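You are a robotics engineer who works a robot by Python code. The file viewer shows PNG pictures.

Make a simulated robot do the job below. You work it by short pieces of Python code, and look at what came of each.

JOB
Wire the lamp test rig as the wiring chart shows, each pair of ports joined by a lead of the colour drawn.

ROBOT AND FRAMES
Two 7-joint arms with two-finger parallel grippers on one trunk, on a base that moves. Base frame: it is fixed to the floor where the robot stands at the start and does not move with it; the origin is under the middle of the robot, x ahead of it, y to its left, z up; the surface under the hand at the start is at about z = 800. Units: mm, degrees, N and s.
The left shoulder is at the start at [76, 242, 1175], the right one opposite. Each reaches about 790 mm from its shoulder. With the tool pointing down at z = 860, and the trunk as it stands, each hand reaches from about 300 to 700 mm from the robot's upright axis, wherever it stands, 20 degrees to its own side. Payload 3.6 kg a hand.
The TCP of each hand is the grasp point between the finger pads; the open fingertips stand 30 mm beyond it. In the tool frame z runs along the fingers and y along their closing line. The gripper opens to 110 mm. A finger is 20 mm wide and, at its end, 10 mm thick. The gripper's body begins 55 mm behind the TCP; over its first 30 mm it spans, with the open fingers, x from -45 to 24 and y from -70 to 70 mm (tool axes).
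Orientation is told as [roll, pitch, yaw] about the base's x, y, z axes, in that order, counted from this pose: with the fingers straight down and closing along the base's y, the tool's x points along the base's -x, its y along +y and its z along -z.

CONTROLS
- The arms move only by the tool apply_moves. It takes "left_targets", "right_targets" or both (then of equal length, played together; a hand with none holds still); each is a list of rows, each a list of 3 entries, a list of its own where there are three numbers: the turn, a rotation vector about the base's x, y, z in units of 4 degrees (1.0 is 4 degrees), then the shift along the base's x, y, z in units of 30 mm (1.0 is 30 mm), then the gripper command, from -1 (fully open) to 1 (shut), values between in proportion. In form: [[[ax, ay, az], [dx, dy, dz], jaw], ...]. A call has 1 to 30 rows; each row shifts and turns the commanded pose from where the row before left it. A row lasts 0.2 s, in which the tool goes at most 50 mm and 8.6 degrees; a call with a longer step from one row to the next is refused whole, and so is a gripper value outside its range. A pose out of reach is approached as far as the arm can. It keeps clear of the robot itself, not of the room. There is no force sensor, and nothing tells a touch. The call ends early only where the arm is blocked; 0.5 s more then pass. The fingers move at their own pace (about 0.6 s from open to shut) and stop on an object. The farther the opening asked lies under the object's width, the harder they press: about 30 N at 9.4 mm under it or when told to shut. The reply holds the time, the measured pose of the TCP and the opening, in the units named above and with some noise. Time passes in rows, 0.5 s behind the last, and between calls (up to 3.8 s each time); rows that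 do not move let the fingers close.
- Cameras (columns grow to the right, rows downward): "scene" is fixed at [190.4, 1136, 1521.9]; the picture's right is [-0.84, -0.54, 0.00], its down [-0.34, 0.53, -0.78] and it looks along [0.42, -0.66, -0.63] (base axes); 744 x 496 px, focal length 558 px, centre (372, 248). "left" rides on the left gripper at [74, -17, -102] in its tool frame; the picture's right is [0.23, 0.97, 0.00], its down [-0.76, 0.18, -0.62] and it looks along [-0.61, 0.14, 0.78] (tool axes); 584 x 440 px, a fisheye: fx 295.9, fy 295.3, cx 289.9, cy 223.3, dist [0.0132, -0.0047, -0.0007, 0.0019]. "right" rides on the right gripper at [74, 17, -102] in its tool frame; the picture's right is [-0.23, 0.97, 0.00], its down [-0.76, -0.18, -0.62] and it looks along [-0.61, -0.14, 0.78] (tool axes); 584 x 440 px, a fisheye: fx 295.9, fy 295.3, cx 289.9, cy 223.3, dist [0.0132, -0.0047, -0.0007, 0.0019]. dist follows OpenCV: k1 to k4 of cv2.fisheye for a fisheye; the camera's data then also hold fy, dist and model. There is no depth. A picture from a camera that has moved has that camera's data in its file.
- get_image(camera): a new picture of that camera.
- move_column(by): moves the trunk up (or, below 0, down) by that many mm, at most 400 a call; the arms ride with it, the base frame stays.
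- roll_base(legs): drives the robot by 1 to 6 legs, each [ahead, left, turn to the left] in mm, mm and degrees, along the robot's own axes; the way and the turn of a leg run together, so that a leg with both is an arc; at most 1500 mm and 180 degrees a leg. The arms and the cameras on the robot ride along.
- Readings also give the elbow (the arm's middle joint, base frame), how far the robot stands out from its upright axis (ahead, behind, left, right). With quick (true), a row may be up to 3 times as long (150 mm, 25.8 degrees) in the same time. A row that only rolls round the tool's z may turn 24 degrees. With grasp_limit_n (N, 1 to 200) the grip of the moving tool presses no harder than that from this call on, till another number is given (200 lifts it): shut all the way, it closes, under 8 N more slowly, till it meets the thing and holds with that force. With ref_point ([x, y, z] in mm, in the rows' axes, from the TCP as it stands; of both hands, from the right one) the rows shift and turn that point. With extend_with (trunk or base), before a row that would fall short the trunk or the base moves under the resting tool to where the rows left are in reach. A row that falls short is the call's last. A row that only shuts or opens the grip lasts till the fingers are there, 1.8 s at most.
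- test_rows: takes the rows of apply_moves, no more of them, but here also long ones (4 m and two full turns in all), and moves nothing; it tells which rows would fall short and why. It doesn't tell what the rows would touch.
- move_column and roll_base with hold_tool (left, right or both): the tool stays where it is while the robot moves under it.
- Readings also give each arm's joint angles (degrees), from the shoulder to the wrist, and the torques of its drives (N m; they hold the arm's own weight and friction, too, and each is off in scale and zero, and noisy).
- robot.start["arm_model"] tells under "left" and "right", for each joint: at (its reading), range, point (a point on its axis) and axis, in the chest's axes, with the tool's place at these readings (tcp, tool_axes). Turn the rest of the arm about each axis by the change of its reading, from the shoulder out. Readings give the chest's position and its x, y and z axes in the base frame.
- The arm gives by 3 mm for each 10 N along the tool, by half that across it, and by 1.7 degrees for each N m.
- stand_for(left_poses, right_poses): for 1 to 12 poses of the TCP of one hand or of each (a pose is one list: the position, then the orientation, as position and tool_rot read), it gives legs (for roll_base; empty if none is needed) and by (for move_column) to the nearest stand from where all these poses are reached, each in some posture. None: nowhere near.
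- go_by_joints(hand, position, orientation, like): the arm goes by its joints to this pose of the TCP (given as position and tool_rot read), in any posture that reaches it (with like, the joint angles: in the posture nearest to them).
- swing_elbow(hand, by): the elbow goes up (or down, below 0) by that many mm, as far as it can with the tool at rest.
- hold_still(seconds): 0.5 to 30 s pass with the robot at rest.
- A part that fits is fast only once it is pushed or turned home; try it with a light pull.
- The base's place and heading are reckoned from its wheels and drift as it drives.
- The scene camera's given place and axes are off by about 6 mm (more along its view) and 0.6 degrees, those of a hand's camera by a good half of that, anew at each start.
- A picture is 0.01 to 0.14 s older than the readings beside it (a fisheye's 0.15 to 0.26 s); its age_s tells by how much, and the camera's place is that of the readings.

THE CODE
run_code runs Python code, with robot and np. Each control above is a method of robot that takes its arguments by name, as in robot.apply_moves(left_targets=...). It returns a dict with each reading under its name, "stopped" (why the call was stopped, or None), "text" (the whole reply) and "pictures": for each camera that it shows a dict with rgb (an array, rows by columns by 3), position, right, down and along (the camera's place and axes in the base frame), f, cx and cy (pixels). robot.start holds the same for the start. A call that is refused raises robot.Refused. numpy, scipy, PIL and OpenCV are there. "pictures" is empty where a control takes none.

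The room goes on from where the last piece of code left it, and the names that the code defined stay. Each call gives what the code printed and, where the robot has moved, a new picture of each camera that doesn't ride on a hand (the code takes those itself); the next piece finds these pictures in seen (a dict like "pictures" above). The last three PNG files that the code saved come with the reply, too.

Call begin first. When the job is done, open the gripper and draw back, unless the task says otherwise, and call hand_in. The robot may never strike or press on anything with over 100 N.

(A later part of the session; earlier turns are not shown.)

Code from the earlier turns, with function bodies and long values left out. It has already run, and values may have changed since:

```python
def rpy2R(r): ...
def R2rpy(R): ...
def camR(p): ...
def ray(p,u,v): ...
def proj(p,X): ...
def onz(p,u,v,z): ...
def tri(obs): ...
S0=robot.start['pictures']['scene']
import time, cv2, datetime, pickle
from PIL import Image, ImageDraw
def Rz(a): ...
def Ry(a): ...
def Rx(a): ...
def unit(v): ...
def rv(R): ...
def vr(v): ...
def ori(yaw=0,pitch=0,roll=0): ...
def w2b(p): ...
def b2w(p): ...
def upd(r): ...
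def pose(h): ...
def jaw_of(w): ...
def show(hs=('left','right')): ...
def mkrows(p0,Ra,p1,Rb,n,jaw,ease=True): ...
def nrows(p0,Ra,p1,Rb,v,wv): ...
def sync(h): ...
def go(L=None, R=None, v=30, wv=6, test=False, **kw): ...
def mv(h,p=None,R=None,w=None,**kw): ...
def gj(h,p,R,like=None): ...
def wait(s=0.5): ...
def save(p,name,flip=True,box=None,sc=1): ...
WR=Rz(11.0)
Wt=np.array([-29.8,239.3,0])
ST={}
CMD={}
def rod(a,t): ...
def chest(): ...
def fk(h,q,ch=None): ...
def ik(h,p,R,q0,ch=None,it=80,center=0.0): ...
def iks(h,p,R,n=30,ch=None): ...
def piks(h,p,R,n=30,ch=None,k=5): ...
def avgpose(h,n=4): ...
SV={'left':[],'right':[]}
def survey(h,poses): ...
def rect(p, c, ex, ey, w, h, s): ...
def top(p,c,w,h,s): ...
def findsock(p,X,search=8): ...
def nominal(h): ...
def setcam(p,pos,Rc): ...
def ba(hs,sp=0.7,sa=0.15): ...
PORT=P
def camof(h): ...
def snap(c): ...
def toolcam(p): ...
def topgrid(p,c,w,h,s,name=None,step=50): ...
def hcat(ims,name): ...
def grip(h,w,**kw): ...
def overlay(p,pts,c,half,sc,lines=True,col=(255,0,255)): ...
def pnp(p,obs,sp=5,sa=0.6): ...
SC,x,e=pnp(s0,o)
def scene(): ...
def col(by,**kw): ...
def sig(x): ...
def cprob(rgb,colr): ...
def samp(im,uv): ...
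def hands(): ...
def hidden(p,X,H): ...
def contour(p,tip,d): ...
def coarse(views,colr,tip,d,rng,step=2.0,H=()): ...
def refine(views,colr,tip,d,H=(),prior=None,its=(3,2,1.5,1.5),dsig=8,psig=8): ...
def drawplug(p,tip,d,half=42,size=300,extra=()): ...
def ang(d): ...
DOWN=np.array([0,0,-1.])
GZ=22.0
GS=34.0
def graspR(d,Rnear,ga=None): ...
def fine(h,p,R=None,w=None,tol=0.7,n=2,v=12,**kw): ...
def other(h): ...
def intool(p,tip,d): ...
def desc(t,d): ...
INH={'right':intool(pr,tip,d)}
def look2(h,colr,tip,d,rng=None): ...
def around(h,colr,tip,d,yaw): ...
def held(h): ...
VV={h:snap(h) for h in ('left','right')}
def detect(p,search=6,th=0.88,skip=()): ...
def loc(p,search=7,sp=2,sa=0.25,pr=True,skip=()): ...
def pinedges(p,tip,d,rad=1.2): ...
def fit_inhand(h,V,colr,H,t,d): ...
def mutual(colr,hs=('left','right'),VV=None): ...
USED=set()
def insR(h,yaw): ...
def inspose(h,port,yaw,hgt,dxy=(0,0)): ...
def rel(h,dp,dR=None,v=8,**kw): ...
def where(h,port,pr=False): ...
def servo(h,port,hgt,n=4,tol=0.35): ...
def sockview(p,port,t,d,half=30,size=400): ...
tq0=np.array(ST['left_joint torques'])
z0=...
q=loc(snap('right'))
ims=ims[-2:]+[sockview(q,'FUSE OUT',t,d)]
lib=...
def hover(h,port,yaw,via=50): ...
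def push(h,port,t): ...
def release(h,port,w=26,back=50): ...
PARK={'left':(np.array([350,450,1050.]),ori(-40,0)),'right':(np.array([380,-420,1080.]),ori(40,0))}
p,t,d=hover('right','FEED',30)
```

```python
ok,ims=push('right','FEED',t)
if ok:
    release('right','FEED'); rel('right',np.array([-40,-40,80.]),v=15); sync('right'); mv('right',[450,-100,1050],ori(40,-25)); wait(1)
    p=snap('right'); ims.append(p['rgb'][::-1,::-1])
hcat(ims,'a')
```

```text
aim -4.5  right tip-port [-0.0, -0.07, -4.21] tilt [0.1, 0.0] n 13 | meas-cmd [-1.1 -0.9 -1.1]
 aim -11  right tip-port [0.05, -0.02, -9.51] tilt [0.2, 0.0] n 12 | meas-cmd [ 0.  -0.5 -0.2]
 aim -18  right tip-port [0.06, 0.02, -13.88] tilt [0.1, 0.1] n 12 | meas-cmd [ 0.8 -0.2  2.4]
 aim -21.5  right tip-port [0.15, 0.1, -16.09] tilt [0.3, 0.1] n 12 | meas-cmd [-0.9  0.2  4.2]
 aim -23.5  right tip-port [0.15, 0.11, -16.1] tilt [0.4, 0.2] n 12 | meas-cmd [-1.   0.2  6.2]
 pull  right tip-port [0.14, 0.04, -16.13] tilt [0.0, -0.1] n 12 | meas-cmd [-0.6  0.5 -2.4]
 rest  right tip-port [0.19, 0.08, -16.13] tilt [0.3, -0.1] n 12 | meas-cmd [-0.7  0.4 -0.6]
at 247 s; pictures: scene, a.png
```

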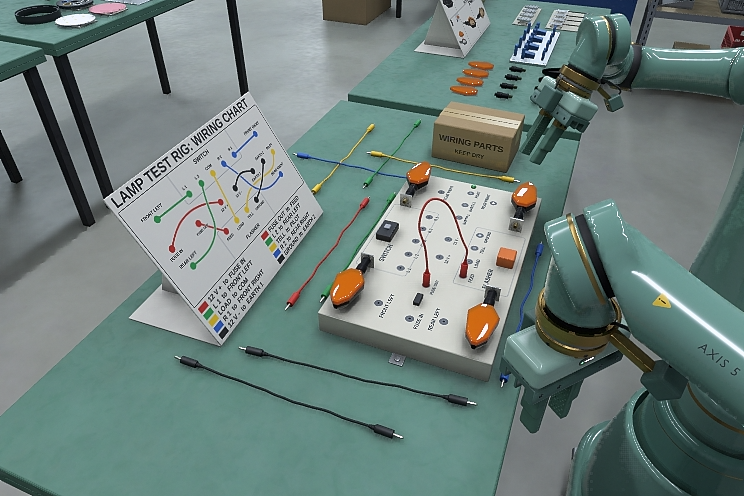

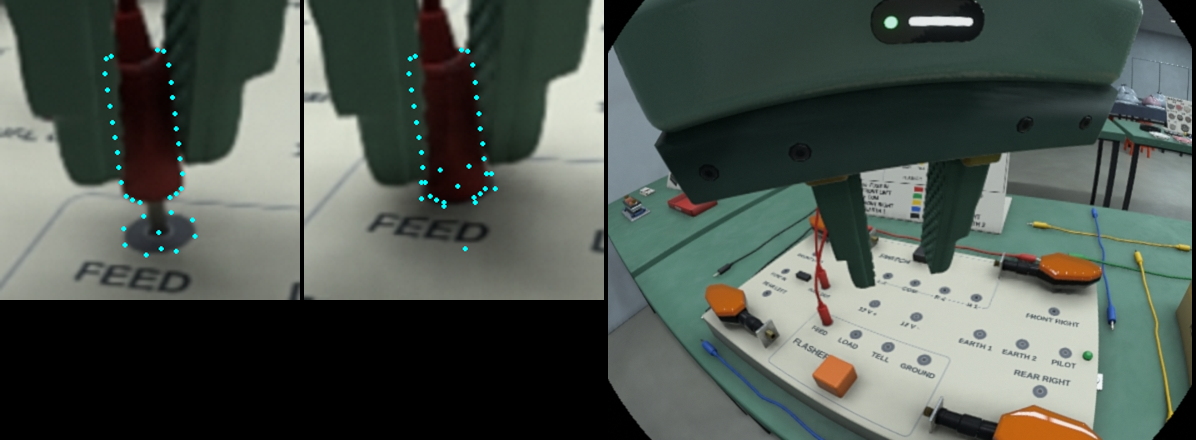

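```python
for n,uv in dict(red_a=(293,299),red_b=(364,202),g1a=(326,293),g1b=(391,197),bl_a=(505,372),bl_b=(539,249),k1a=(187,361),k1b=(385,431),k2a=(253,351),k2b=(460,400),y1a=(370,128),y1b=(317,188),b2=(302,155),y2a=(376,153),y2b=(509,179),g2a=(417,123),g2b=(368,183)).items(): print(n,onz(SC,*uv,808.5))
print('chart foot',onz(SC,220,345,802),onz(SC,323,212,802), 'top',tri([(SC,104,199),(VV['left'],583.5-17,439.5-146)]))
print(mv('right',[640,-260,1060],ori(0,-15),80,test=True))
mv('right',[640,-260,1060],ori(0,-15),110); wait(); p=loc(snap('right')); PT=p
topgrid(p,[780,-200,808.5],640,560,1.7,'a')
```

```text
red_a [799.6 205.1 808.5]
red_b [ 802.5 -137.8  808.5]
g1a [750.5 167.6 808.5]
g1b [ 752.7 -180.5  808.5]
bl_a [404.1 224.7 808.5]
bl_b [ 404.5 -115.8  808.5]
k1a [890.  399.5 808.5]
k1b [543.5 397.9 808.5]
k2a [801.5 340.2 808.5]
k2b [456.8 304.3 808.5]
y1a [ 930.6 -485.1  808.5]
y1b [ 928.3 -150.   808.5]
b2 [1035.2 -276.7  808.5]
y2a [ 862.  -359.4  808.5]
y2b [ 515.8 -363.2  808.5]
g2a [ 818.8 -564.9  808.5]
g2b [ 825.2 -216.3  808.5]
chart foot [864.2 345.5 802. ] [876.  -74.6 802. ] top [1000.1  357.6 1076.5]
every row is in reach
 loc right 5 rms 0.02 dtcp [ 0.2 -0.6 -0.2] [-0.03, -0.01, -0.02]
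at 250 s; pictures: scene, a.png
```

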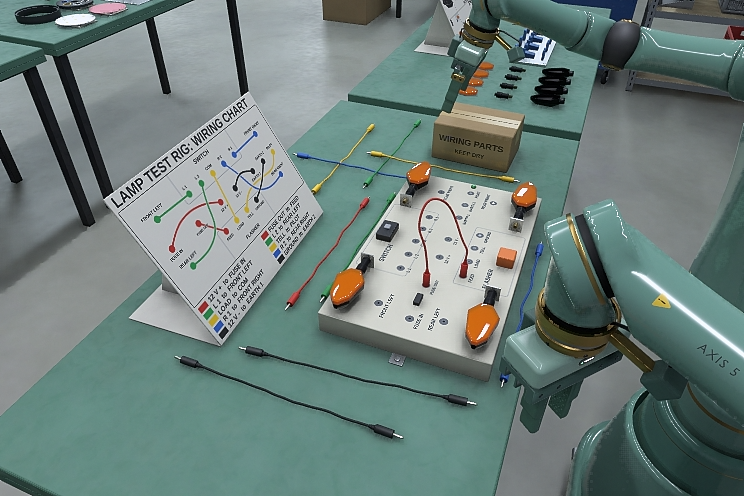

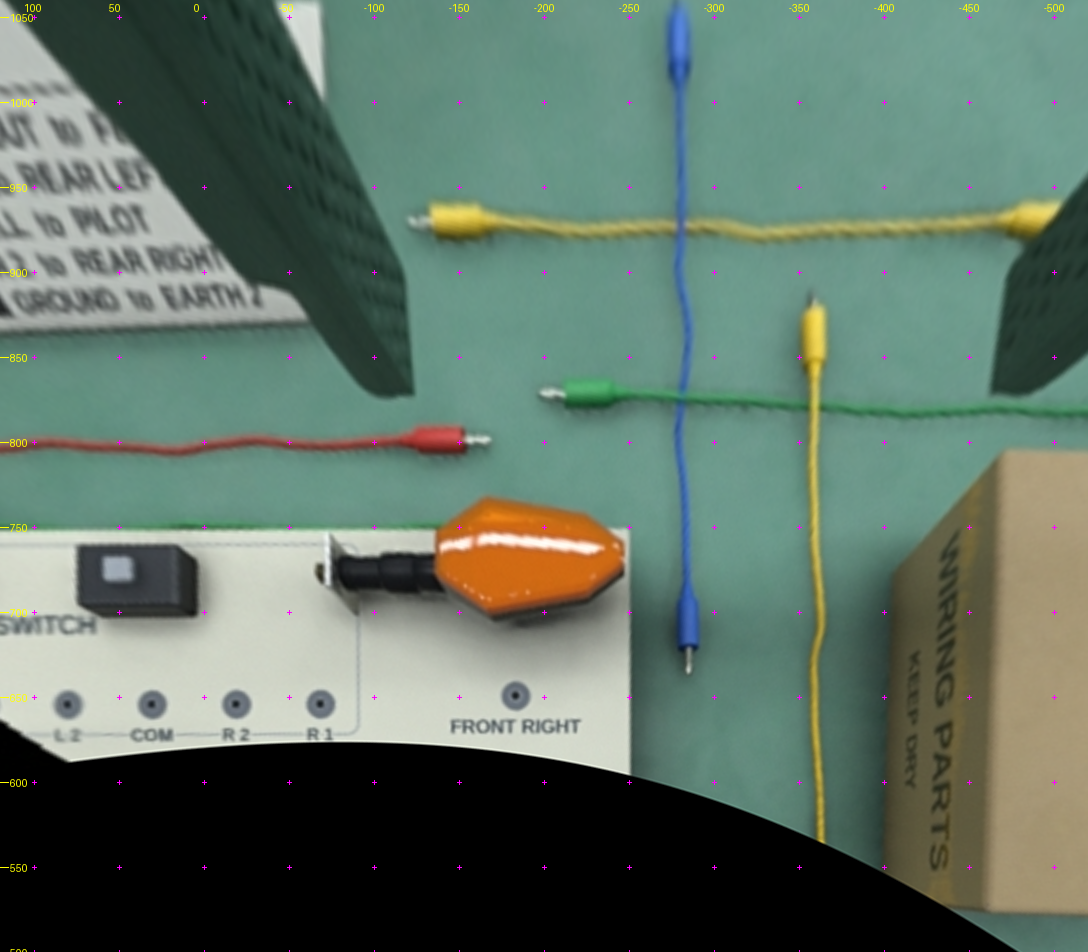

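```python
def recal(p):
    h=p['name']; a,b=camof(h); q=setcam(p,p['ap']+p['aR']@a,p['aR']@b); q['tp'],q['tR']=p['ap'],p['aR']; return q
views=[recal(p) for h in SV for p in SV[h]]
def orange(p):
    a=p['rgb'].astype(float)+3; m=((a[...,0]/a[...,1]>1.35)&(a[...,1]/a[...,2]>1.5)&(a[...,0]>90)).astype(np.uint8)
    return cv2.morphologyEx(m,cv2.MORPH_CLOSE,np.ones((9,9),np.uint8)).astype(np.float32)
for c in ([700,190],[700,-190],[460,190]):
    X=np.stack(np.meshgrid(np.arange(c[0]-45,c[0]+45,2.),np.arange(c[1]-70,c[1]+70,2.),np.arange(850,915,1.),indexing='ij'),-1).reshape(-1,3); no=np.zeros(len(X)); yes=no.copy()
    for p in views:
        uv=proj(p,X); vis=(np.hypot(uv[:,0]-290,uv[:,1]-223)<300)&(uv[:,1]>3)&(uv[:,1]<436)&(uv[:,0]>3)&(uv[:,0]<580)&~hidden(p,X,[(p['tp'],p['tR'],w) for w in (100,110,120)])
        m=samp(orange(p),uv)>.5; yes+=vis&m; no+=vis&~m
    K=X[(yes>=4)&(no<=1)]; print(c,len(K),K.min(0),K.max(0))
hcat([top(PT,[x,y,805],60,60,5) for x,y in ((928,-281),(825,-282),(821,-358))]+[Image.fromarray(S0['rgb']).crop((325,140,415,185)).resize((630,315),Image.BICUBIC)],'a')
```

```text
[700, 190] 33110 [655. 156. 850.] [735. 256. 914.]
[700, -190] 30110 [ 655. -256.  850.] [ 737. -156.  914.]
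[460, 190] 35830 [431. 140. 850.] [483. 258. 914.]
at 250 s; pictures: a.png
```

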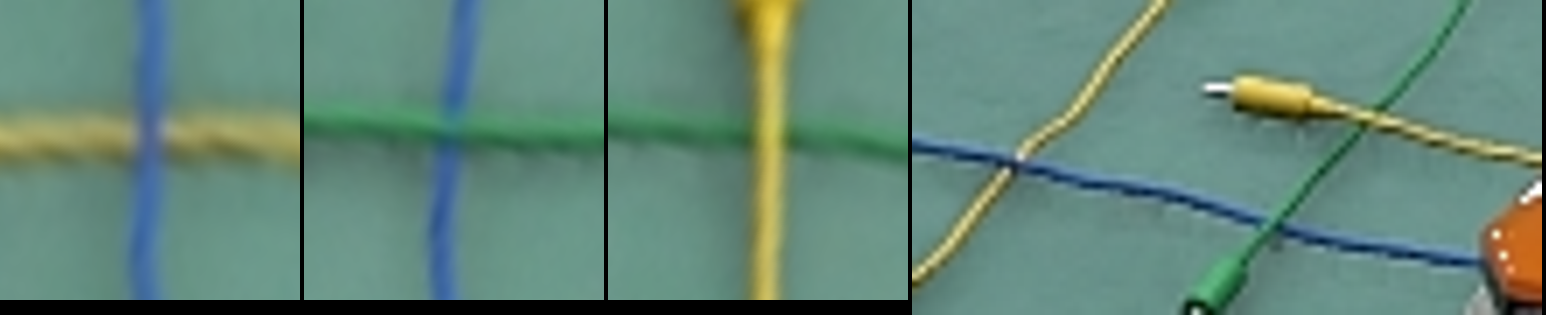

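```python
vs=views+[VV['left'],VV['right'],dict(SC,tp=np.zeros(3),tR=np.eye(3))]
for c in ([700,190],[700,-190],[460,190]):
    X=np.stack(np.meshgrid(np.arange(c[0]-45,c[0]+45,2.),np.arange(c[1]-70,c[1]+70,2.),np.arange(850,935,1.),indexing='ij'),-1).reshape(-1,3); no=np.zeros(len(X)); yes=no.copy()
    for p in vs:
        uv=proj(p,X); vis=(uv[:,1]>3)&(uv[:,1]<436)&(uv[:,0]>3)&(uv[:,0]<580)
        if 'fy' in p: vis&=(np.hypot(uv[:,0]-290,uv[:,1]-223)<300)&~hidden(p,X,[(p['tp'],p['tR'],w) for w in ((100,110,120) if 'ap' in p else (11,20))])
        m=samp(orange(p),uv)>.5; yes+=vis&m; no+=vis&~m
    K=X[(yes>=4)&(no<=0)]; print(c,len(K),K.min(0),K.max(0))
    for z in (870,880,890,900,910):
        k=K[K[:,2]==z]; print('   ',z,len(k),k.min(0)[:2] if len(k) else '',k.max(0)[:2] if len(k) else '')
```

```text
[700, 190] 15861 [659. 162. 850.] [721. 244. 909.]
    870 556 [673. 166.] [719. 240.]
    880 520 [669. 162.] [715. 230.]
    890 194 [663. 170.] [699. 228.]
    900 16 [659. 198.] [679. 212.]
    910 0  
[700, -190] 19239 [ 665. -250.  850.] [ 729. -160.  909.]
    870 617 [ 675. -246.] [ 721. -166.]
    880 525 [ 669. -230.] [ 715. -160.]
    890 244 [ 667. -206.] [ 699. -160.]
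    900 65 [ 665. -186.] [ 681. -160.]
    910 0  
[460, 190] 15419 [435. 160. 851.] [483. 244. 906.]
    870 567 [437. 168.] [479. 240.]
    880 619 [435. 160.] [481. 234.]
    890 156 [443. 168.] [473. 220.]
    900 16 [453. 180.] [457. 206.]
    910 0
at 250 s; pictures: none, as the robot has not moved
```

```python
mv('right',*PARK['right'],50)
mv('left',[300,380,960],ori(-90,-15),110); wait(); p=snap('left'); show(['left'])
im=Image.fromarray(rect(p,[250,0,550],[-1,0,0],[0,0,-1],900,1100,0.8)); d_=ImageDraw.Draw(im)
for x in range(-100,701,100):
    for z in range(100,1101,100):
        u=(700-x)*.8; v=(1100-z)*.8; d_.line([(u-3,v),(u+3,v)],fill=(255,0,255)); d_.line([(u,v-3),(u,v+3)],fill=(255,0,255))
    d_.text((u,2),str(x),fill=(255,255,0))
hcat([im,p['rgb'][::-1,::-1]],'a')
print(robot.stand_for(left_poses=[list(w2b([751,70,832]))+list(R2rpy(WR@ori(-90,0)))])['text'])
print(robot.stand_for(right_poses=[list(w2b([928,-485,832]))+list(R2rpy(WR@ori(90,0)))])['text'])
```

```text
left [301.9 379.4 962.1] [ -0.3 -15.2 -90.1] w 109.2 q [ 96 102 -94 134 127 -92 -33] elb [  38.  556. 1174.]
legs: [[225.0, -75.0, 0.0]]
by: 0.0
legs: [[225.0, -375.0, 0.0], [0.0, 0.0, 60.0]]
by: 0.0
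at 255 s; pictures: scene, a.png
```

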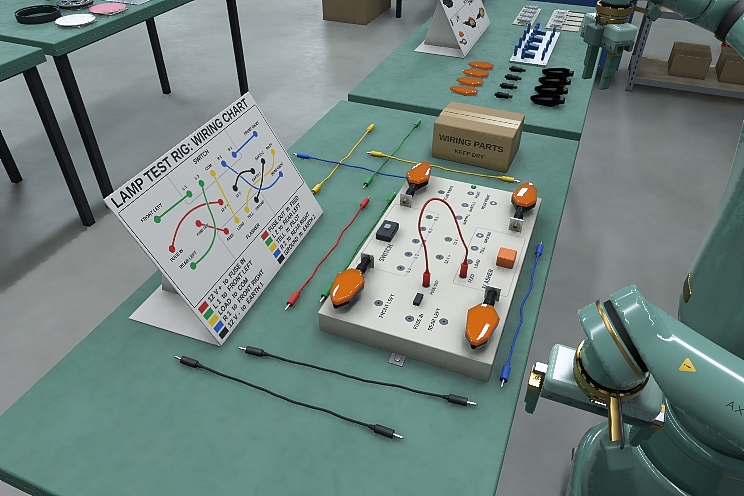

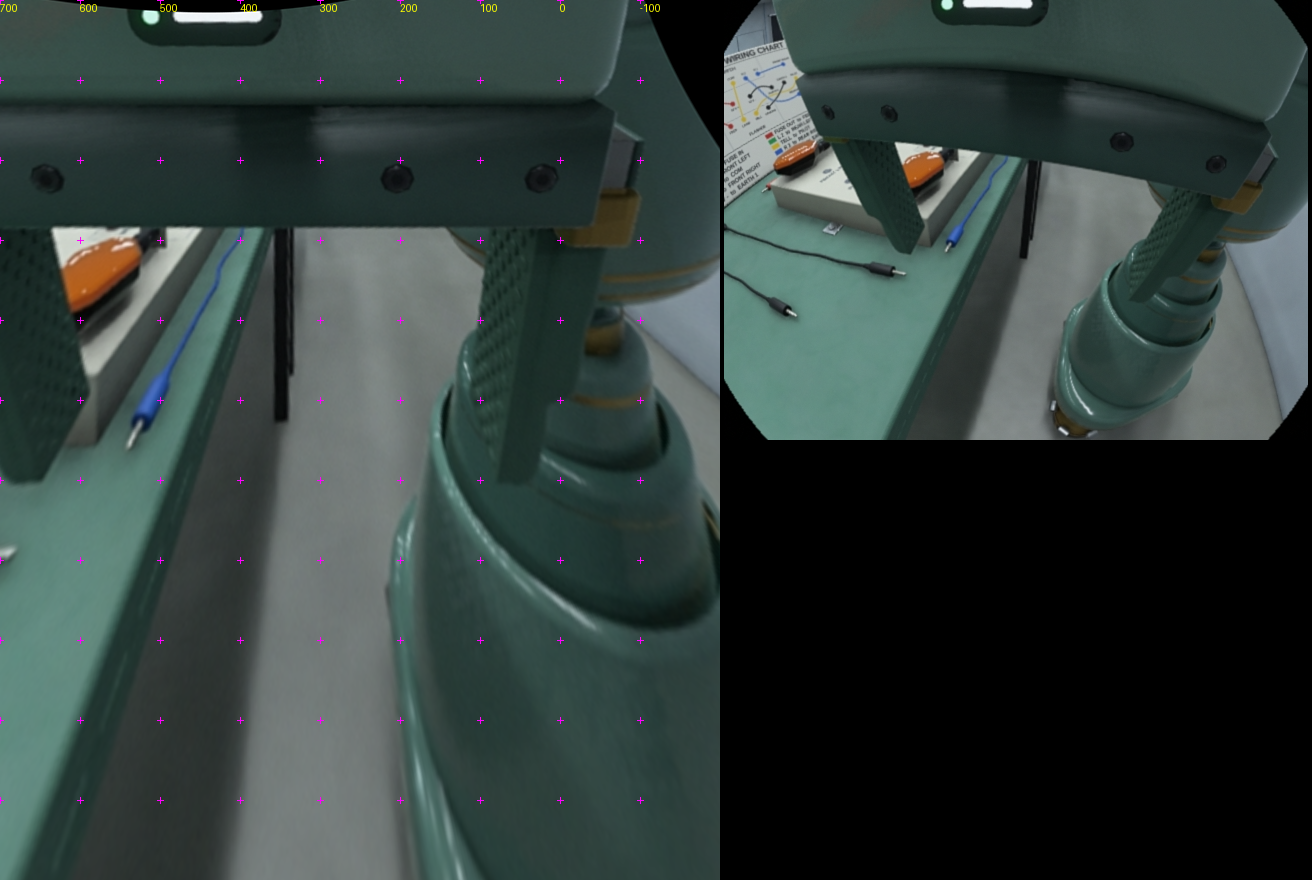

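```python
lib=r'''
def basepos():
    x,y,a=ST['robot x, y, heading']; return b2w([x,y,0])[:2], a-np.degrees(np.arctan2(WR[1,0],WR[0,0]))
def base_to(x,y,a=None,**kw):
    p,hd=basepos(); dv=Rz(-hd)[:2,:2]@(np.array([x,y])-p); legs=[[float(dv[0]),float(dv[1]),0.]]
    if a is not None and abs(a-hd)>.7: legs.append([0,0,float(a-hd)])
    r=upd(robot.roll_base(legs=legs,**kw)); sync('left'); sync('right'); print('base',basepos()); return r
def tmv(h,p=None,R=None,w=None,**kw):
    t=mv(h,p,R,w,test=True)
    if 'every row' not in t: raise RuntimeError(t)
    return mv(h,p,R,w,**kw)
def tgo(**kw):
    t=go(test=True,**kw)
    if 'every row' not in t: raise RuntimeError(t)
    return go(**kw)
'''
open('lib11.py','w').write(lib); exec(lib)
tmv('left',[350,450,1100],ori(-40,0),44)
base_to(150,40); 
tmv('right',[745,-60,980],ori(90,0),60); wait(); p=loc(snap('right')); show()
topgrid(p,[770,-60,804],260,140,4,'a',step=20)
```

```text
base (array([152.7,  38.6]), np.float64(1.7763568394002505e-15))
 loc right 10 rms 0.03 dtcp [-0.2 -0.9 -0.3] [0.07, -0.06, -0.21]
left [ 500.7  489.7 1101.3] [ -0.1  -0.2 -40.1] w 43.9 q [  94   91  -62  118  158 -143   46] elb [ 253.  597. 1186.]
right [746.2 -59.9 978.4] [ 0.   0.  90.1] w 59.7 q [  81   11  -56   66  114 -139    8] elb [ 529. -233. 1092.]
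at 264 s; pictures: scene, a.png
```

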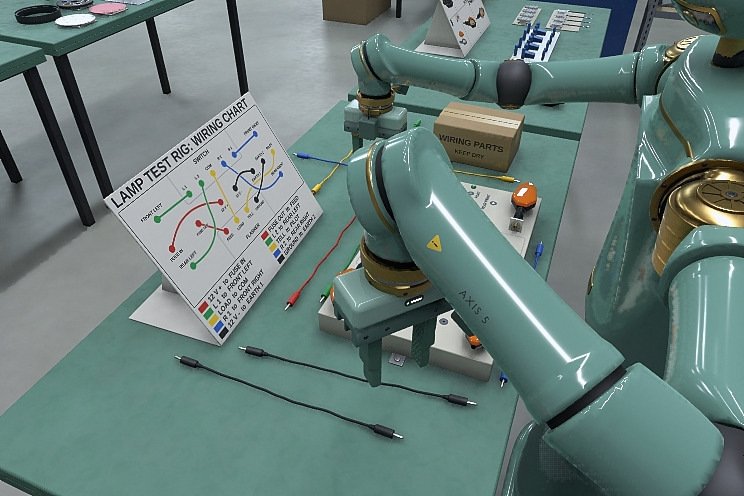

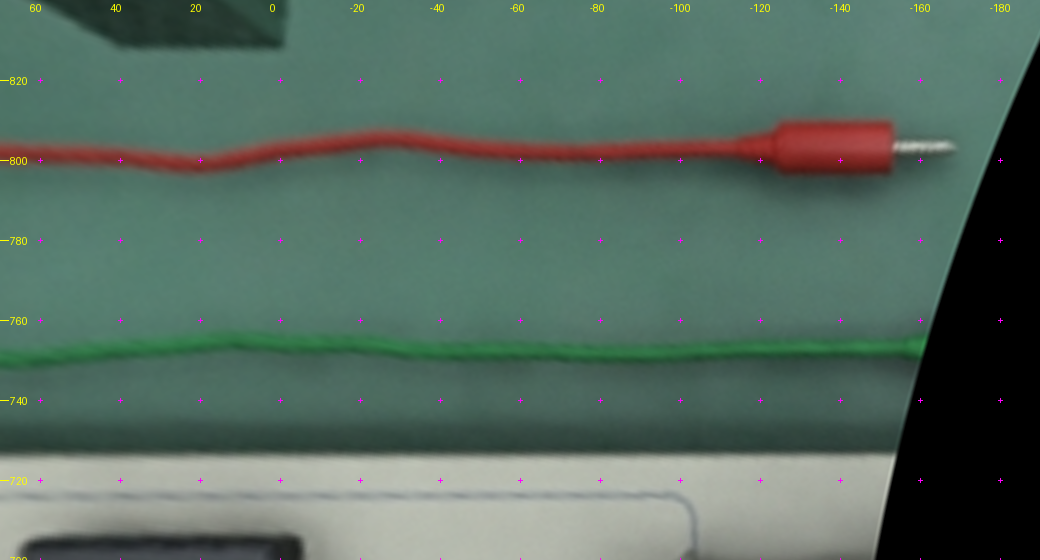

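```python
upd(robot.swing_elbow(hand='right',by=80)); sync('right')
tmv('right',[754.5,-55,890],ori(90,0),14,v=15); wait(); p=loc(snap('right'))
rel('right',np.array([754.5,-55,850])-p['tp'],v=8); wait(); p=loc(snap('right')); print(p['tp']); show(['right'])
save(p,'a',sc=1.5)
```

```text
loc right 7 rms 0.07 dtcp [-1.2 -0.5  1.2] [-0.08, -0.02, -0.15]
 loc right 3 rms 0.02 dtcp [-0.3 -0.5  0.3] [-0.01, -0.02, -0.12]
[754.6 -55.4 850.1]
right [755.1 -55.3 849.8] [ 0.1  0.3 90. ] w 14.3 q [ 85  11 -90  54 109 -96 -17] elb [ 531. -231. 1096.]
at 270 s; pictures: scene, a.png
```

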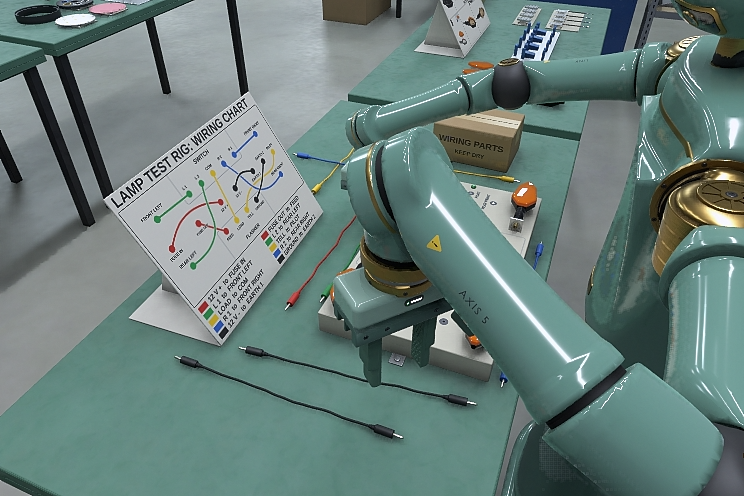

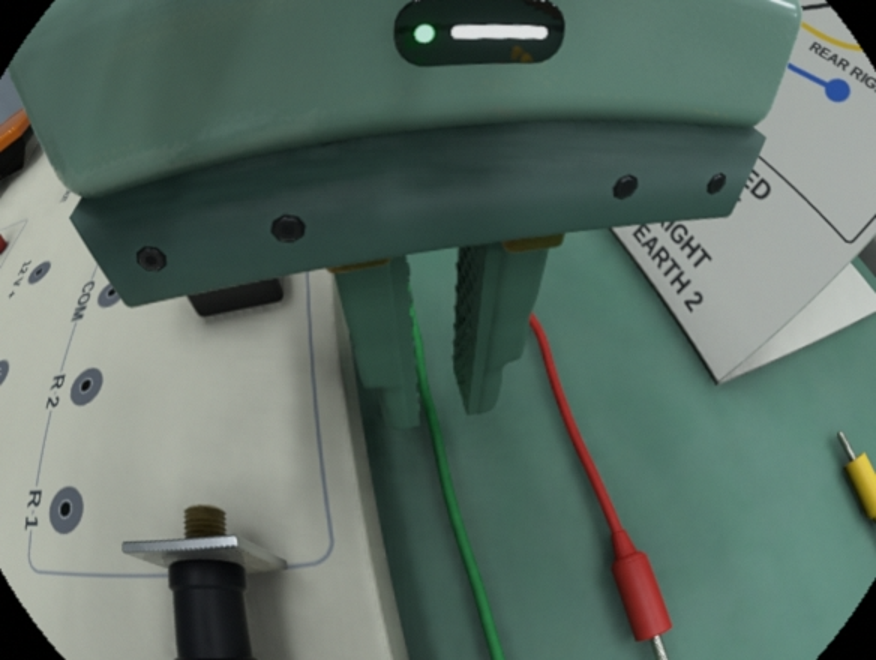

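```python
rel('right',np.array([0,0,-15.]),v=5); wait(); p=loc(snap('right')); print(p['tp'],pose('right')[0]-CMD['right'][0],ST['right_joint torques'])
rel('right',np.array([754.3-p['tp'][0],0,831.7-p['tp'][2]]),v=2); wait(); p=loc(snap('right')); print(p['tp'],pose('right')[0]-CMD['right'][0],ST['right_joint torques'])
grip('right',0); print(ST['right_width'])
rel('right',np.array([3,0,30.]),v=6); wait(); p=snap('right'); print(ST['right_width']); save(p,'a',sc=1.5)
```

```text
loc right 3 rms 0.02 dtcp [-0.3 -0.3 -0.1] [-0.09, -0.07, -0.11]
[754.  -55.9 834.7] [-1.3 -2.9  1.2] [18.38, 0.61, 5.09, 1.13, -0.02, 0.2, -0.09]
 loc right 3 rms 0.02 dtcp [-1.6 -0.8  0.2] [-0.12, -0.02, -0.12]
[755.2 -54.6 832. ] [ 1.  -0.3  2.2] [18.26, 0.56, 4.98, 1.48, -0.05, 0.18, -0.11]
3.1
3.1
at 276 s; pictures: scene, a.png
```

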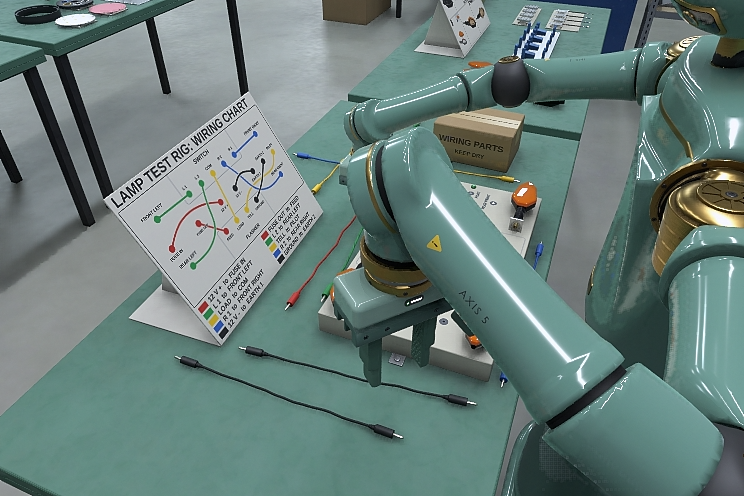

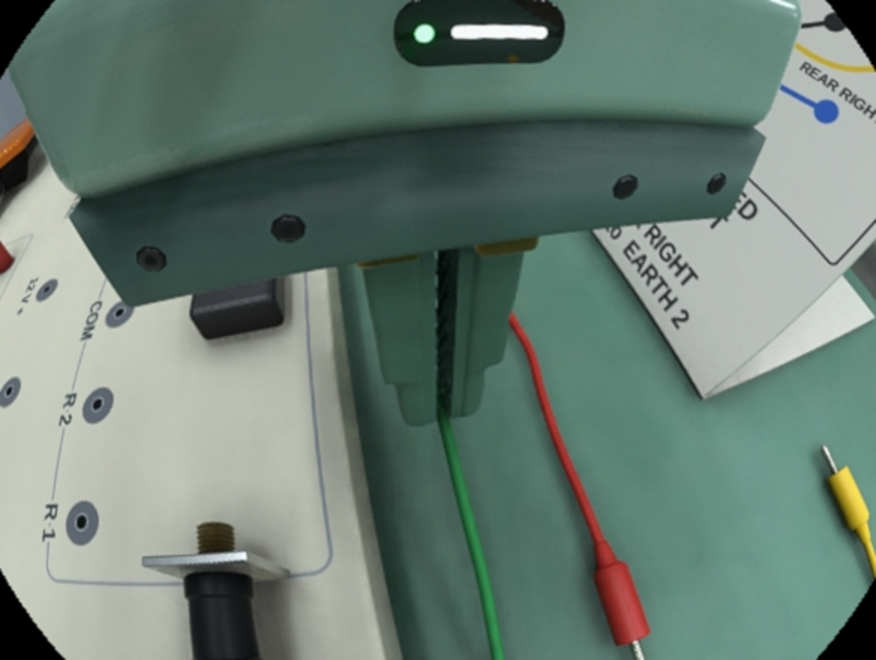

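```python
sync('right'); tmv('right',[765,-55,980],v=12); tmv('right',[760,-70,1150],v=15); print(ST['right_width'])
tmv('right',[680,-130,1170],v=15); show(['right'])
p=snap('right'); save(p,'a')
```

```text
3.0
right [ 679.2 -129.7 1171.2] [ 0.2  0.3 90. ] w 3.0 q [ 122   31  -90   82  156 -132   11] elb [ 489. -336. 1280.]
at 288 s; pictures: scene, a.png
```

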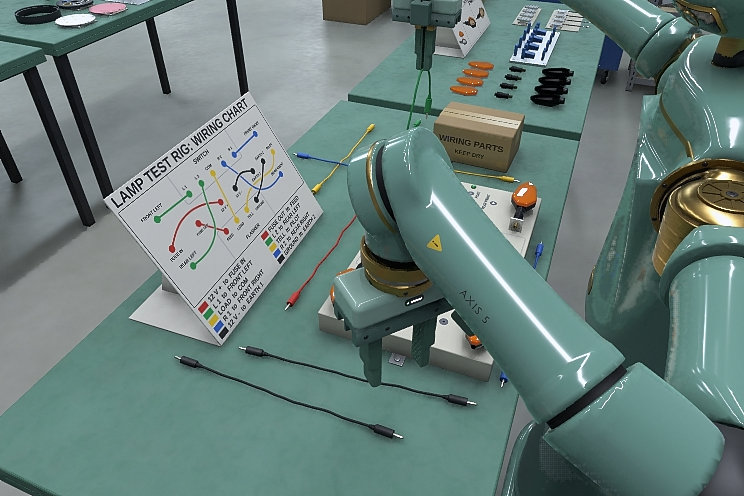

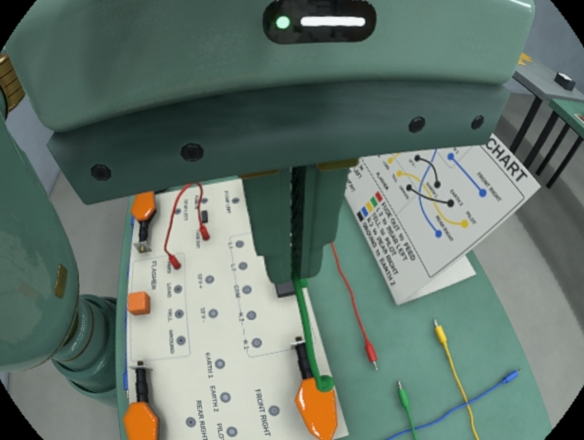

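```python
def trunk_to(z,**kw):
    by=z-chest()[0][2]
    if abs(by)>8: col(float(by),**kw)
col(290); base_to(0,0); show()
tgo(L=([430,110,1100],ori(-90,-33),44),R=([430,-70,1300],ori(90,0)),v=20); wait(3)
pr=snap('right'); pl=snap('left'); hcat([pl['rgb'][::-1,::-1],pr['rgb'][::-1,::-1]],'a')
```

```text
chest [ 157.6   41.2 1464.7] tilt 0.6 [-580.0, 183.0]
base (array([-5.3,  9.2]), np.float64(0.10000000000000142))
left [ 345.7  452.2 1390.8] [ -0.1  -0.2 -39.9] w 43.9 q [  83   81  -59  108  156 -147   47] elb [  94.  550. 1470.]
right [ 526.6 -167.2 1460.4] [ 0.   0.2 90.1] w 2.6 q [ 113   23  -94   64  153 -130   -1] elb [ 297. -332. 1578.]
at 309 s; pictures: scene, a.png
```

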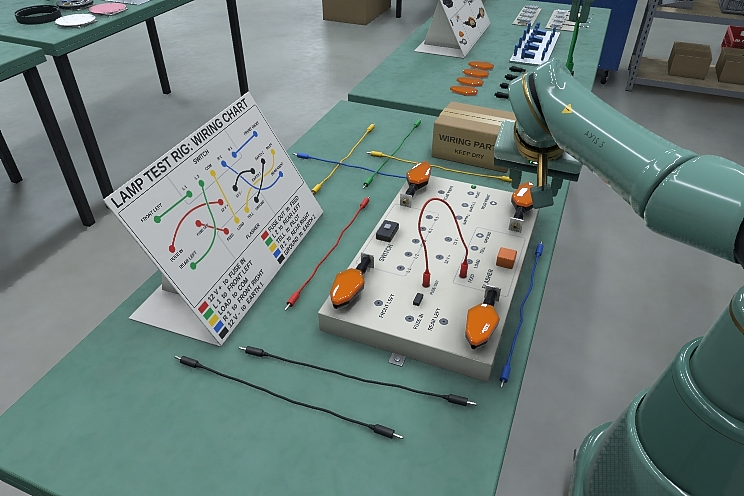

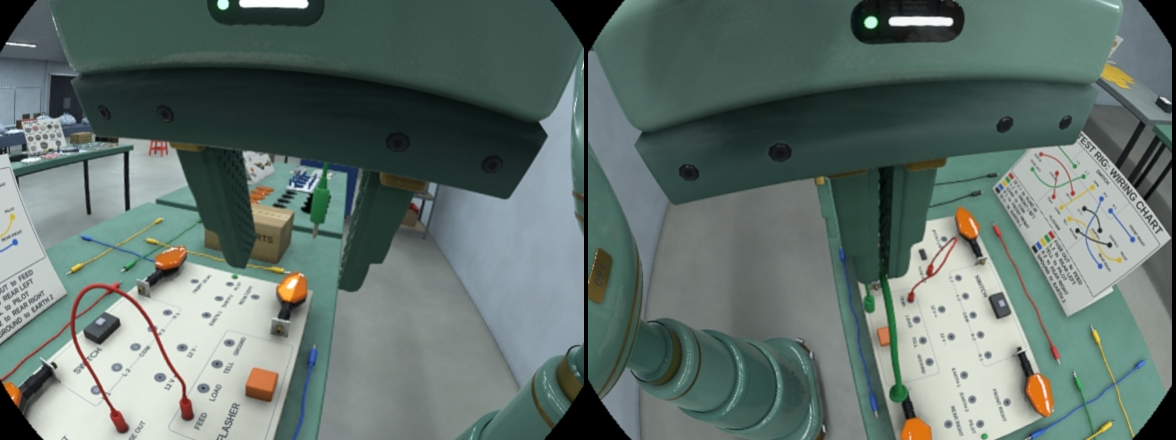

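```python
g=tri([(pl,583.5-319,439.5-205),(pr,583.5-(870-588),439.5-303)]); print(g)
tip,d,info,V=look2('left','green',g+[0,0,-30],DOWN,(14,14,14))
ims=[drawplug(p,tip,d) for p in V]
if info['sc']>0.6:
    tip,d,V=around('left','green',tip,d,-90); ims+=[drawplug(p,tip,d) for p in V]
hcat(ims,'a')
```

```text
[ 428.2  -12.7 1077.1]
 plug [ 427.3  -12.6 1046.4] [0.8, 2.9] {'n': [22, 26], 'rms': 0.47, 'b': [-0.38, -0.22], 'sc': 0.79}
 plug [ 427.3  -14.6 1046. ] [0.3, -1.7] {'n': [25, 26], 'rms': 0.33, 'b': [-0.36, -0.38], 'sc': 0.82}
 plug [ 427.1  -15.5 1047.4] [-0.0, -3.1] {'n': [25, 26], 'rms': 0.43, 'b': [-0.48, -0.36], 'sc': 0.78}
 in tool tip [17.3 -1.8 49.9] ang 30.4 side -0.5 G [ 0.1 -1.6 20.6]
at 323 s; pictures: scene, a.png
```

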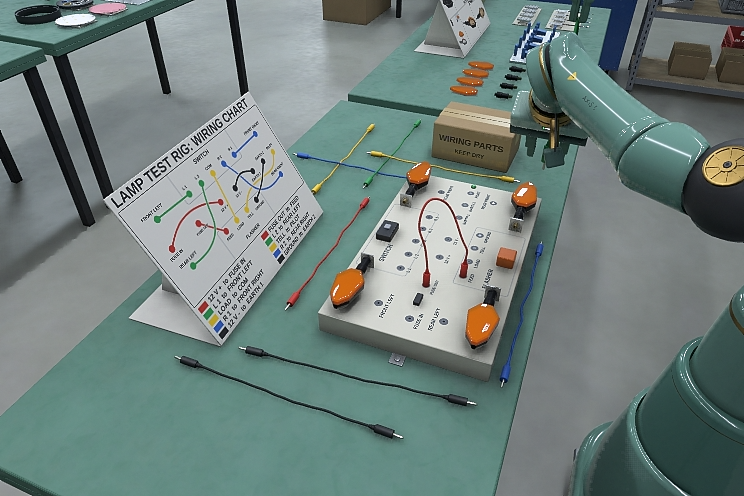

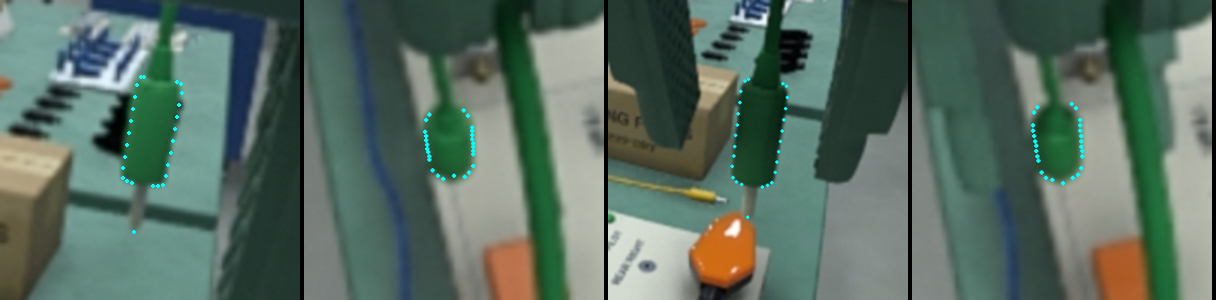

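```python
lib=r'''
def close(h,V,tip,d):
    t,dd=intool(V[0],tip,d); grip(h,0); wait(); G=t-GS*dd; G[1]=0; dd[1]=0; dd=unit(dd); INH[h]=(G+GS*dd,dd); print(' closed',h,ST[h+'_width'])
    assert 9.5<ST[h+'_width']<13
def two(B,b,a,**kw):
    # b: (y,z,pitch) of hand B, a: of the other hand; y counted toward B's own side
    s=1 if B=='left' else -1
    PB_=([HX,HY+s*b[0],b[1]],ori(-90*s,b[2])); PA_=([HX,HY+s*a[0],a[1]],ori(90*s,a[2]))
    return tgo(**(dict(L=PB_,R=PA_) if B=='left' else dict(R=PB_,L=PA_)),v=20,**kw)
HX=430.; HY=0.
def second(B,colr):
    A=other(B); s=1 if B=='left' else -1
    two(B,(90,1380,0),(-70,1125,-36)); wait(3)
    tip,d,info,V=look2(A,colr,np.array([HX,HY+s*24,1068.]),DOWN,(26,36,26)); ims=[drawplug(p,tip,d) for p in V]
    if info['sc']>0.6:
        tip,d,V=around(A,colr,tip,d,90*s); ims+=[drawplug(p,tip,d) for p in V]
    else: ims+=[p['rgb'][::-1,::-1] for p in V]
    hcat(ims,'a'); return tip,d,V
'''
open('lib12.py','w').write(lib); exec(lib)
close('left',V,tip,d)
two('left',(50,1130,-30),(-90,1260,-15)); two('left',(80,1230,-15),(-90,1230,-40)); two('left',(80,1340,0),(-55,1225,-70))
grip('right',44); wait(1); two('left',(90,1380,0),(-110,1200,-55))
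tip,d,V=second('left','green')
```

```text
closed left 11.3
off right [-4.2 -0.3 -0.9] [-0.  -0.   0.1]
 plug [ 430.2   18.3 1076.3] [0.2, -3.8] {'n': [26, 26], 'rms': 0.29, 'b': [-0.05, -0.36], 'sc': 0.82}
 plug [ 429.6   20.2 1076.2] [-0.1, -1.1] {'n': [26, 26], 'rms': 0.37, 'b': [0.08, -0.49], 'sc': 0.8}
 plug [ 431.1   31.1 1074.2] [-0.4, -2.2] {'n': [18, 26], 'rms': 0.35, 'b': [-0.07, -0.31], 'sc': 0.61}
 in tool tip [10.1  0.6 58. ] ang 33.1 side 0.4 G [-8.5  0.4 29.5]
at 348 s; pictures: scene, a.png
```

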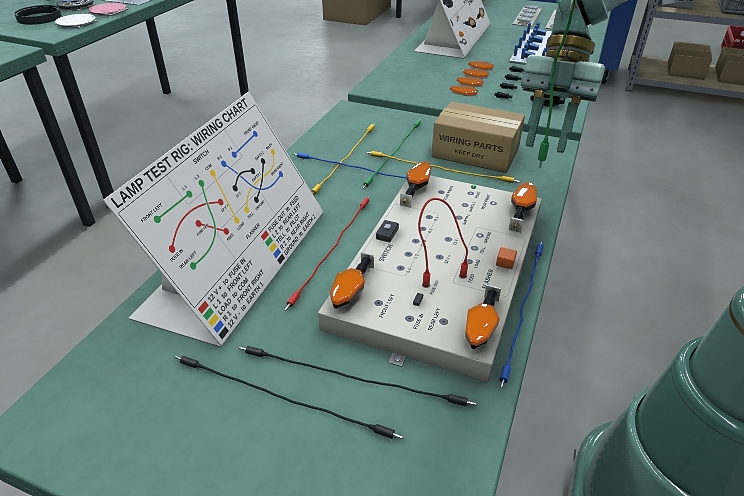

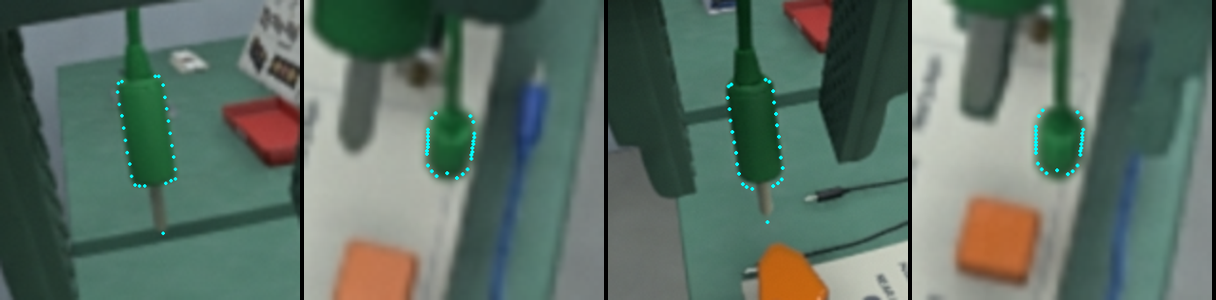

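```python
lib=r'''
def around(h,colr,tip,d,yaw,offs=(25,0),ga=34,gx=-1.5):
    Rn=ori(yaw,-33); back=-Rz(yaw)@[1,0,0]; offs=list(offs); tries=0
    while offs:
        off=offs.pop(0); Rg=graspR(d,Rn,ga); tp=tip-GS*d-Rg@[gx,0,GZ]
        fine(h,tp+back*off,Rg,36,n=1 if off else 2); wait(1)
        tip,d,info,V=look2(h,colr,tip,d,(8,12,6))
        t,dd=intool(V[0],tip,d); G=t-GS*dd
        if not offs:
            print(' in tool',desc(t,dd),'G',G)
            if (abs(G[0]-gx)>2.5 or abs(G[2]-GZ)>2.5 or abs(G[1])>3) and tries<2 and info['sc']>0.55: offs=[0]; tries+=1; ga+=1.5*(G[0]<gx)
    return tip,d,V
'''
open('lib13.py','w').write(lib); exec(lib)
tip,d,V=around('right','green',np.array([430,22,1076.]),unit([0,-0.03,-1]),90,offs=(10,0),ga=35)
hcat([drawplug(p,tip,d) for p in V],'a')
```

```text
plug [ 430.5   28.4 1074.3] [0.2, -0.1] {'n': [26, 26], 'rms': 0.31, 'b': [-0.02, -0.4], 'sc': 0.79}
 plug [ 429.4   34.1 1073.1] [-0.0, 0.1] {'n': [26, 25], 'rms': 0.4, 'b': [0.0, -0.62], 'sc': 0.74}
 in tool tip [14.7  1.3 54. ] ang 34.6 side 0.3 G [-4.6  1.1 26. ]
 plug [ 429.1   33.9 1071.5] [-0.4, -2.9] {'n': [26, 25], 'rms': 0.46, 'b': [0.06, -0.47], 'sc': 0.81}
 in tool tip [18.7  0.6 49.8] ang 39.4 side 0.4 G [-2.9  0.4 23.5]
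at 356 s; pictures: scene, a.png
```

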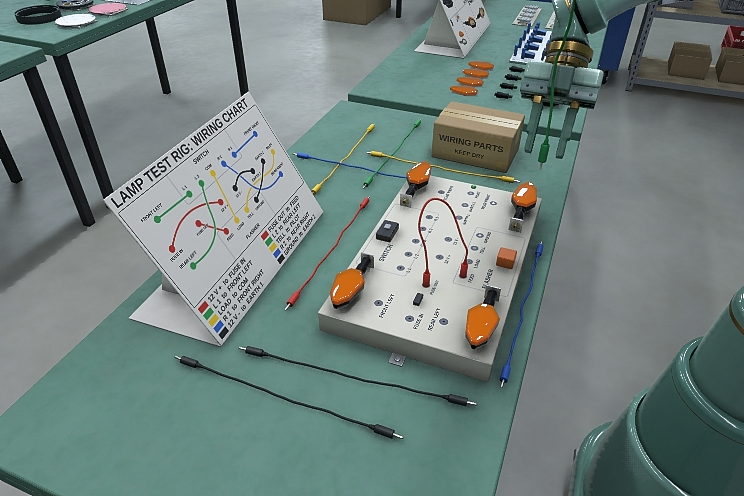

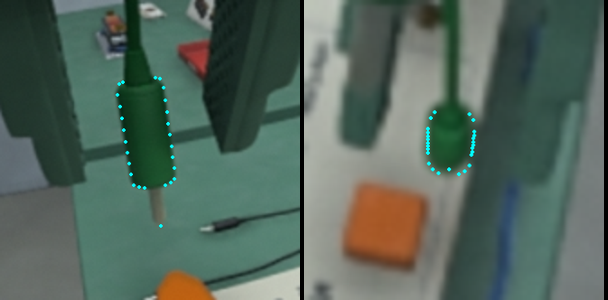

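```python
lib=r'''
def tomutual(B):
    two(B,(110,1280,-15),(-60,1150,-35))
    tgo(L=([HX+10,HY+75,1150],ori(-45,-33)),R=([HX+10,HY-75,1150],ori(45,-33)),v=20); wait(1)
'''
open('lib14.py','w').write(lib); exec(lib)
close('right',V,tip,unit([0,-0.01,-1])); tomutual('left'); VV=mutual('green')
```

```text
closed right 11.4
 loc left 16 rms 0.03 dtcp [-0.5 -0.3 -0.5] [0.02, -0.05, -0.11]
 loc right 15 rms 0.03 dtcp [-0.3 -1.7  0.4] [-0.01, 0.0, -0.1]
left {'n': [6, 12], 'rms': 0.42, 'b': [0.48, -0.19], 'pin': [4, 5]} tip [17.9 -0.1 49.9] ang 34.6 side -0.4
right {'n': [10, 10], 'rms': 0.3, 'b': [-0.45, -0.28], 'pin': [5, 5]} tip [18.2  0.4 50.7] ang 36.7 side 0.0
at 361 s; pictures: scene, a.png
```

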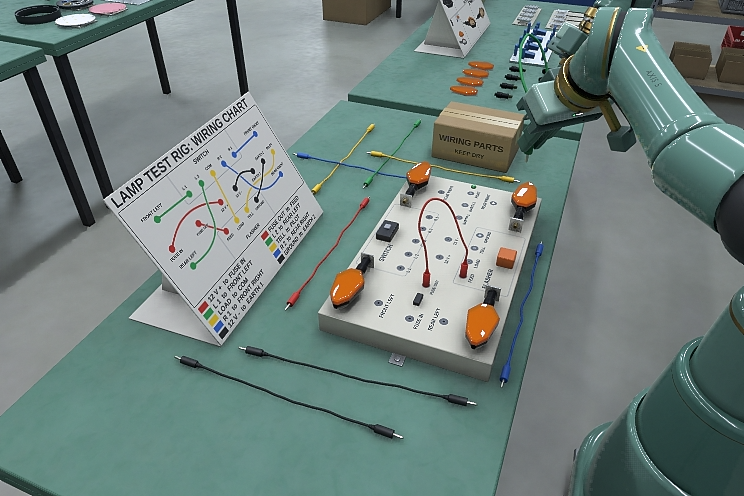

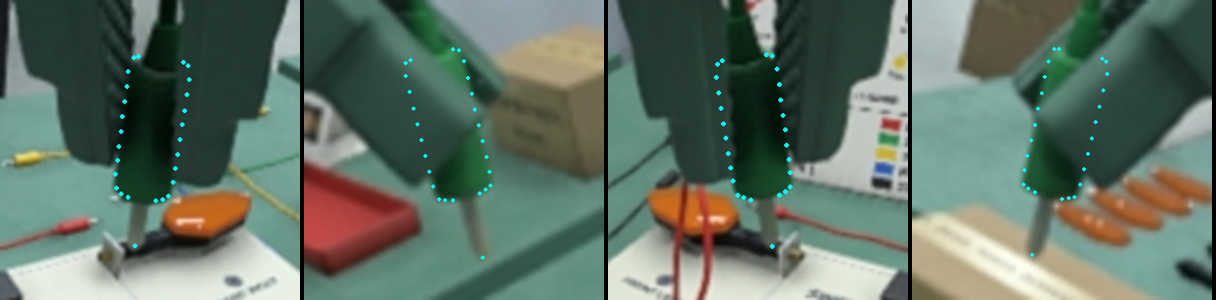

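```python
lib=r'''
def trunk_to(z,**kw):
    by=z-chest()[0][2]
    if abs(by)>8: col(float(by),**kw)
def reloc(hs=('left','right')):
    global WR,Wt
    D=[];A=[];C=[]
    for h in hs:
        p=snap(h); q=loc(p,search=13,sp=6,sa=0.6)
        if q['nobs']>=4: D.append(q['tp']-p['tp']); A.append(rv(q['tR']@p['tR'].T)[2]); C.append(p['tp'])
    if not D: return
    dd=np.mean(D,0); dd[2]=0; a=np.mean(A); c=np.mean(C,0)
    if np.linalg.norm(dd)<2 and abs(a)<.3: return
    Q=Rz(a); t=c+dd-Q@c; WR=WR@Q.T; Wt=Wt-WR@t; sync('left'); sync('right'); print(' frame moved',dd,round(a,2))
'''
open('lib15.py','w').write(lib); exec(lib)
trunk_to(1180,hold_tool='both'); base_to(90,130); reloc(); show()
tgo(L=inspose('left',(640,270),-85,230),R=inspose('right',(645,80),100,210),v=20)
tgo(L=inspose('left',(640,290),-85,110),R=inspose('right',(645,80),100,60),v=20)
p,t,d=hover('right','L1',100,via=0); show(); q=loc(snap('left'))
hcat([sockview(p,'L1',t,d),sockview(q,'L1',t,d)],'a')
```

```text
chest [  53.5    5.2 1180.8] tilt 8.9 [-293.0, 470.0]
base (array([ 91.6, 122.1]), np.float64(0.3000000000000025))
 loc left 14 rms 0.05 dtcp [ 2.8 -1.8 -0.5] [-0.07, -0.03, -0.29]
 loc right 4 rms 0.03 dtcp [ 1.8 -3.4  1.6] [0.11, 0.05, -0.24]
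 frame moved [ 2.3 -2.6  0. ] -0.26
left [ 536.6  193.1 1150.2] [ -0.1 -32.9 -45.1] w 11.2 q [  94   34  -56  123  119 -114   78] elb [ 442.  518. 1168.]
right [ 534.6   41.8 1149.8] [  0.1 -33.1  45.1] w 10.8 q [105  41 -69 124 117 -99  70] elb [ 419. -302. 1213.]
  right tip-port [-1.44, 2.1, 14.62] tilt [-0.0, 0.1] n 6 | meas-cmd [-0.6  0.2  1.5]
  right tip-port [0.07, -0.35, 3.64] tilt [-0.1, 0.1] n 4 | meas-cmd [-0.8  0.9  0.7]
  right tip-port [0.1, -0.33, 3.7] tilt [-0.1, 0.1] n 4 | meas-cmd [-0.6  0.6  0.4]
left [ 636.7  304.  1006.7] [  0.5 -34.6 -85.2] w 11.0 q [  62   35  -33   92  122 -117   -5] elb [ 392.  532. 1037.]
right [637.7  71.1 901. ] [  0.  -36.7  99.8] w 11.0 q [ 66  22 -57  75 115 -94 -31] elb [ 424. -215. 1029.]
 loc left 4 rms 0.01 dtcp [-2.1  0.1 -0.6] [0.04, 0.12, -0.02]
at 377 s; pictures: scene, a.png
```

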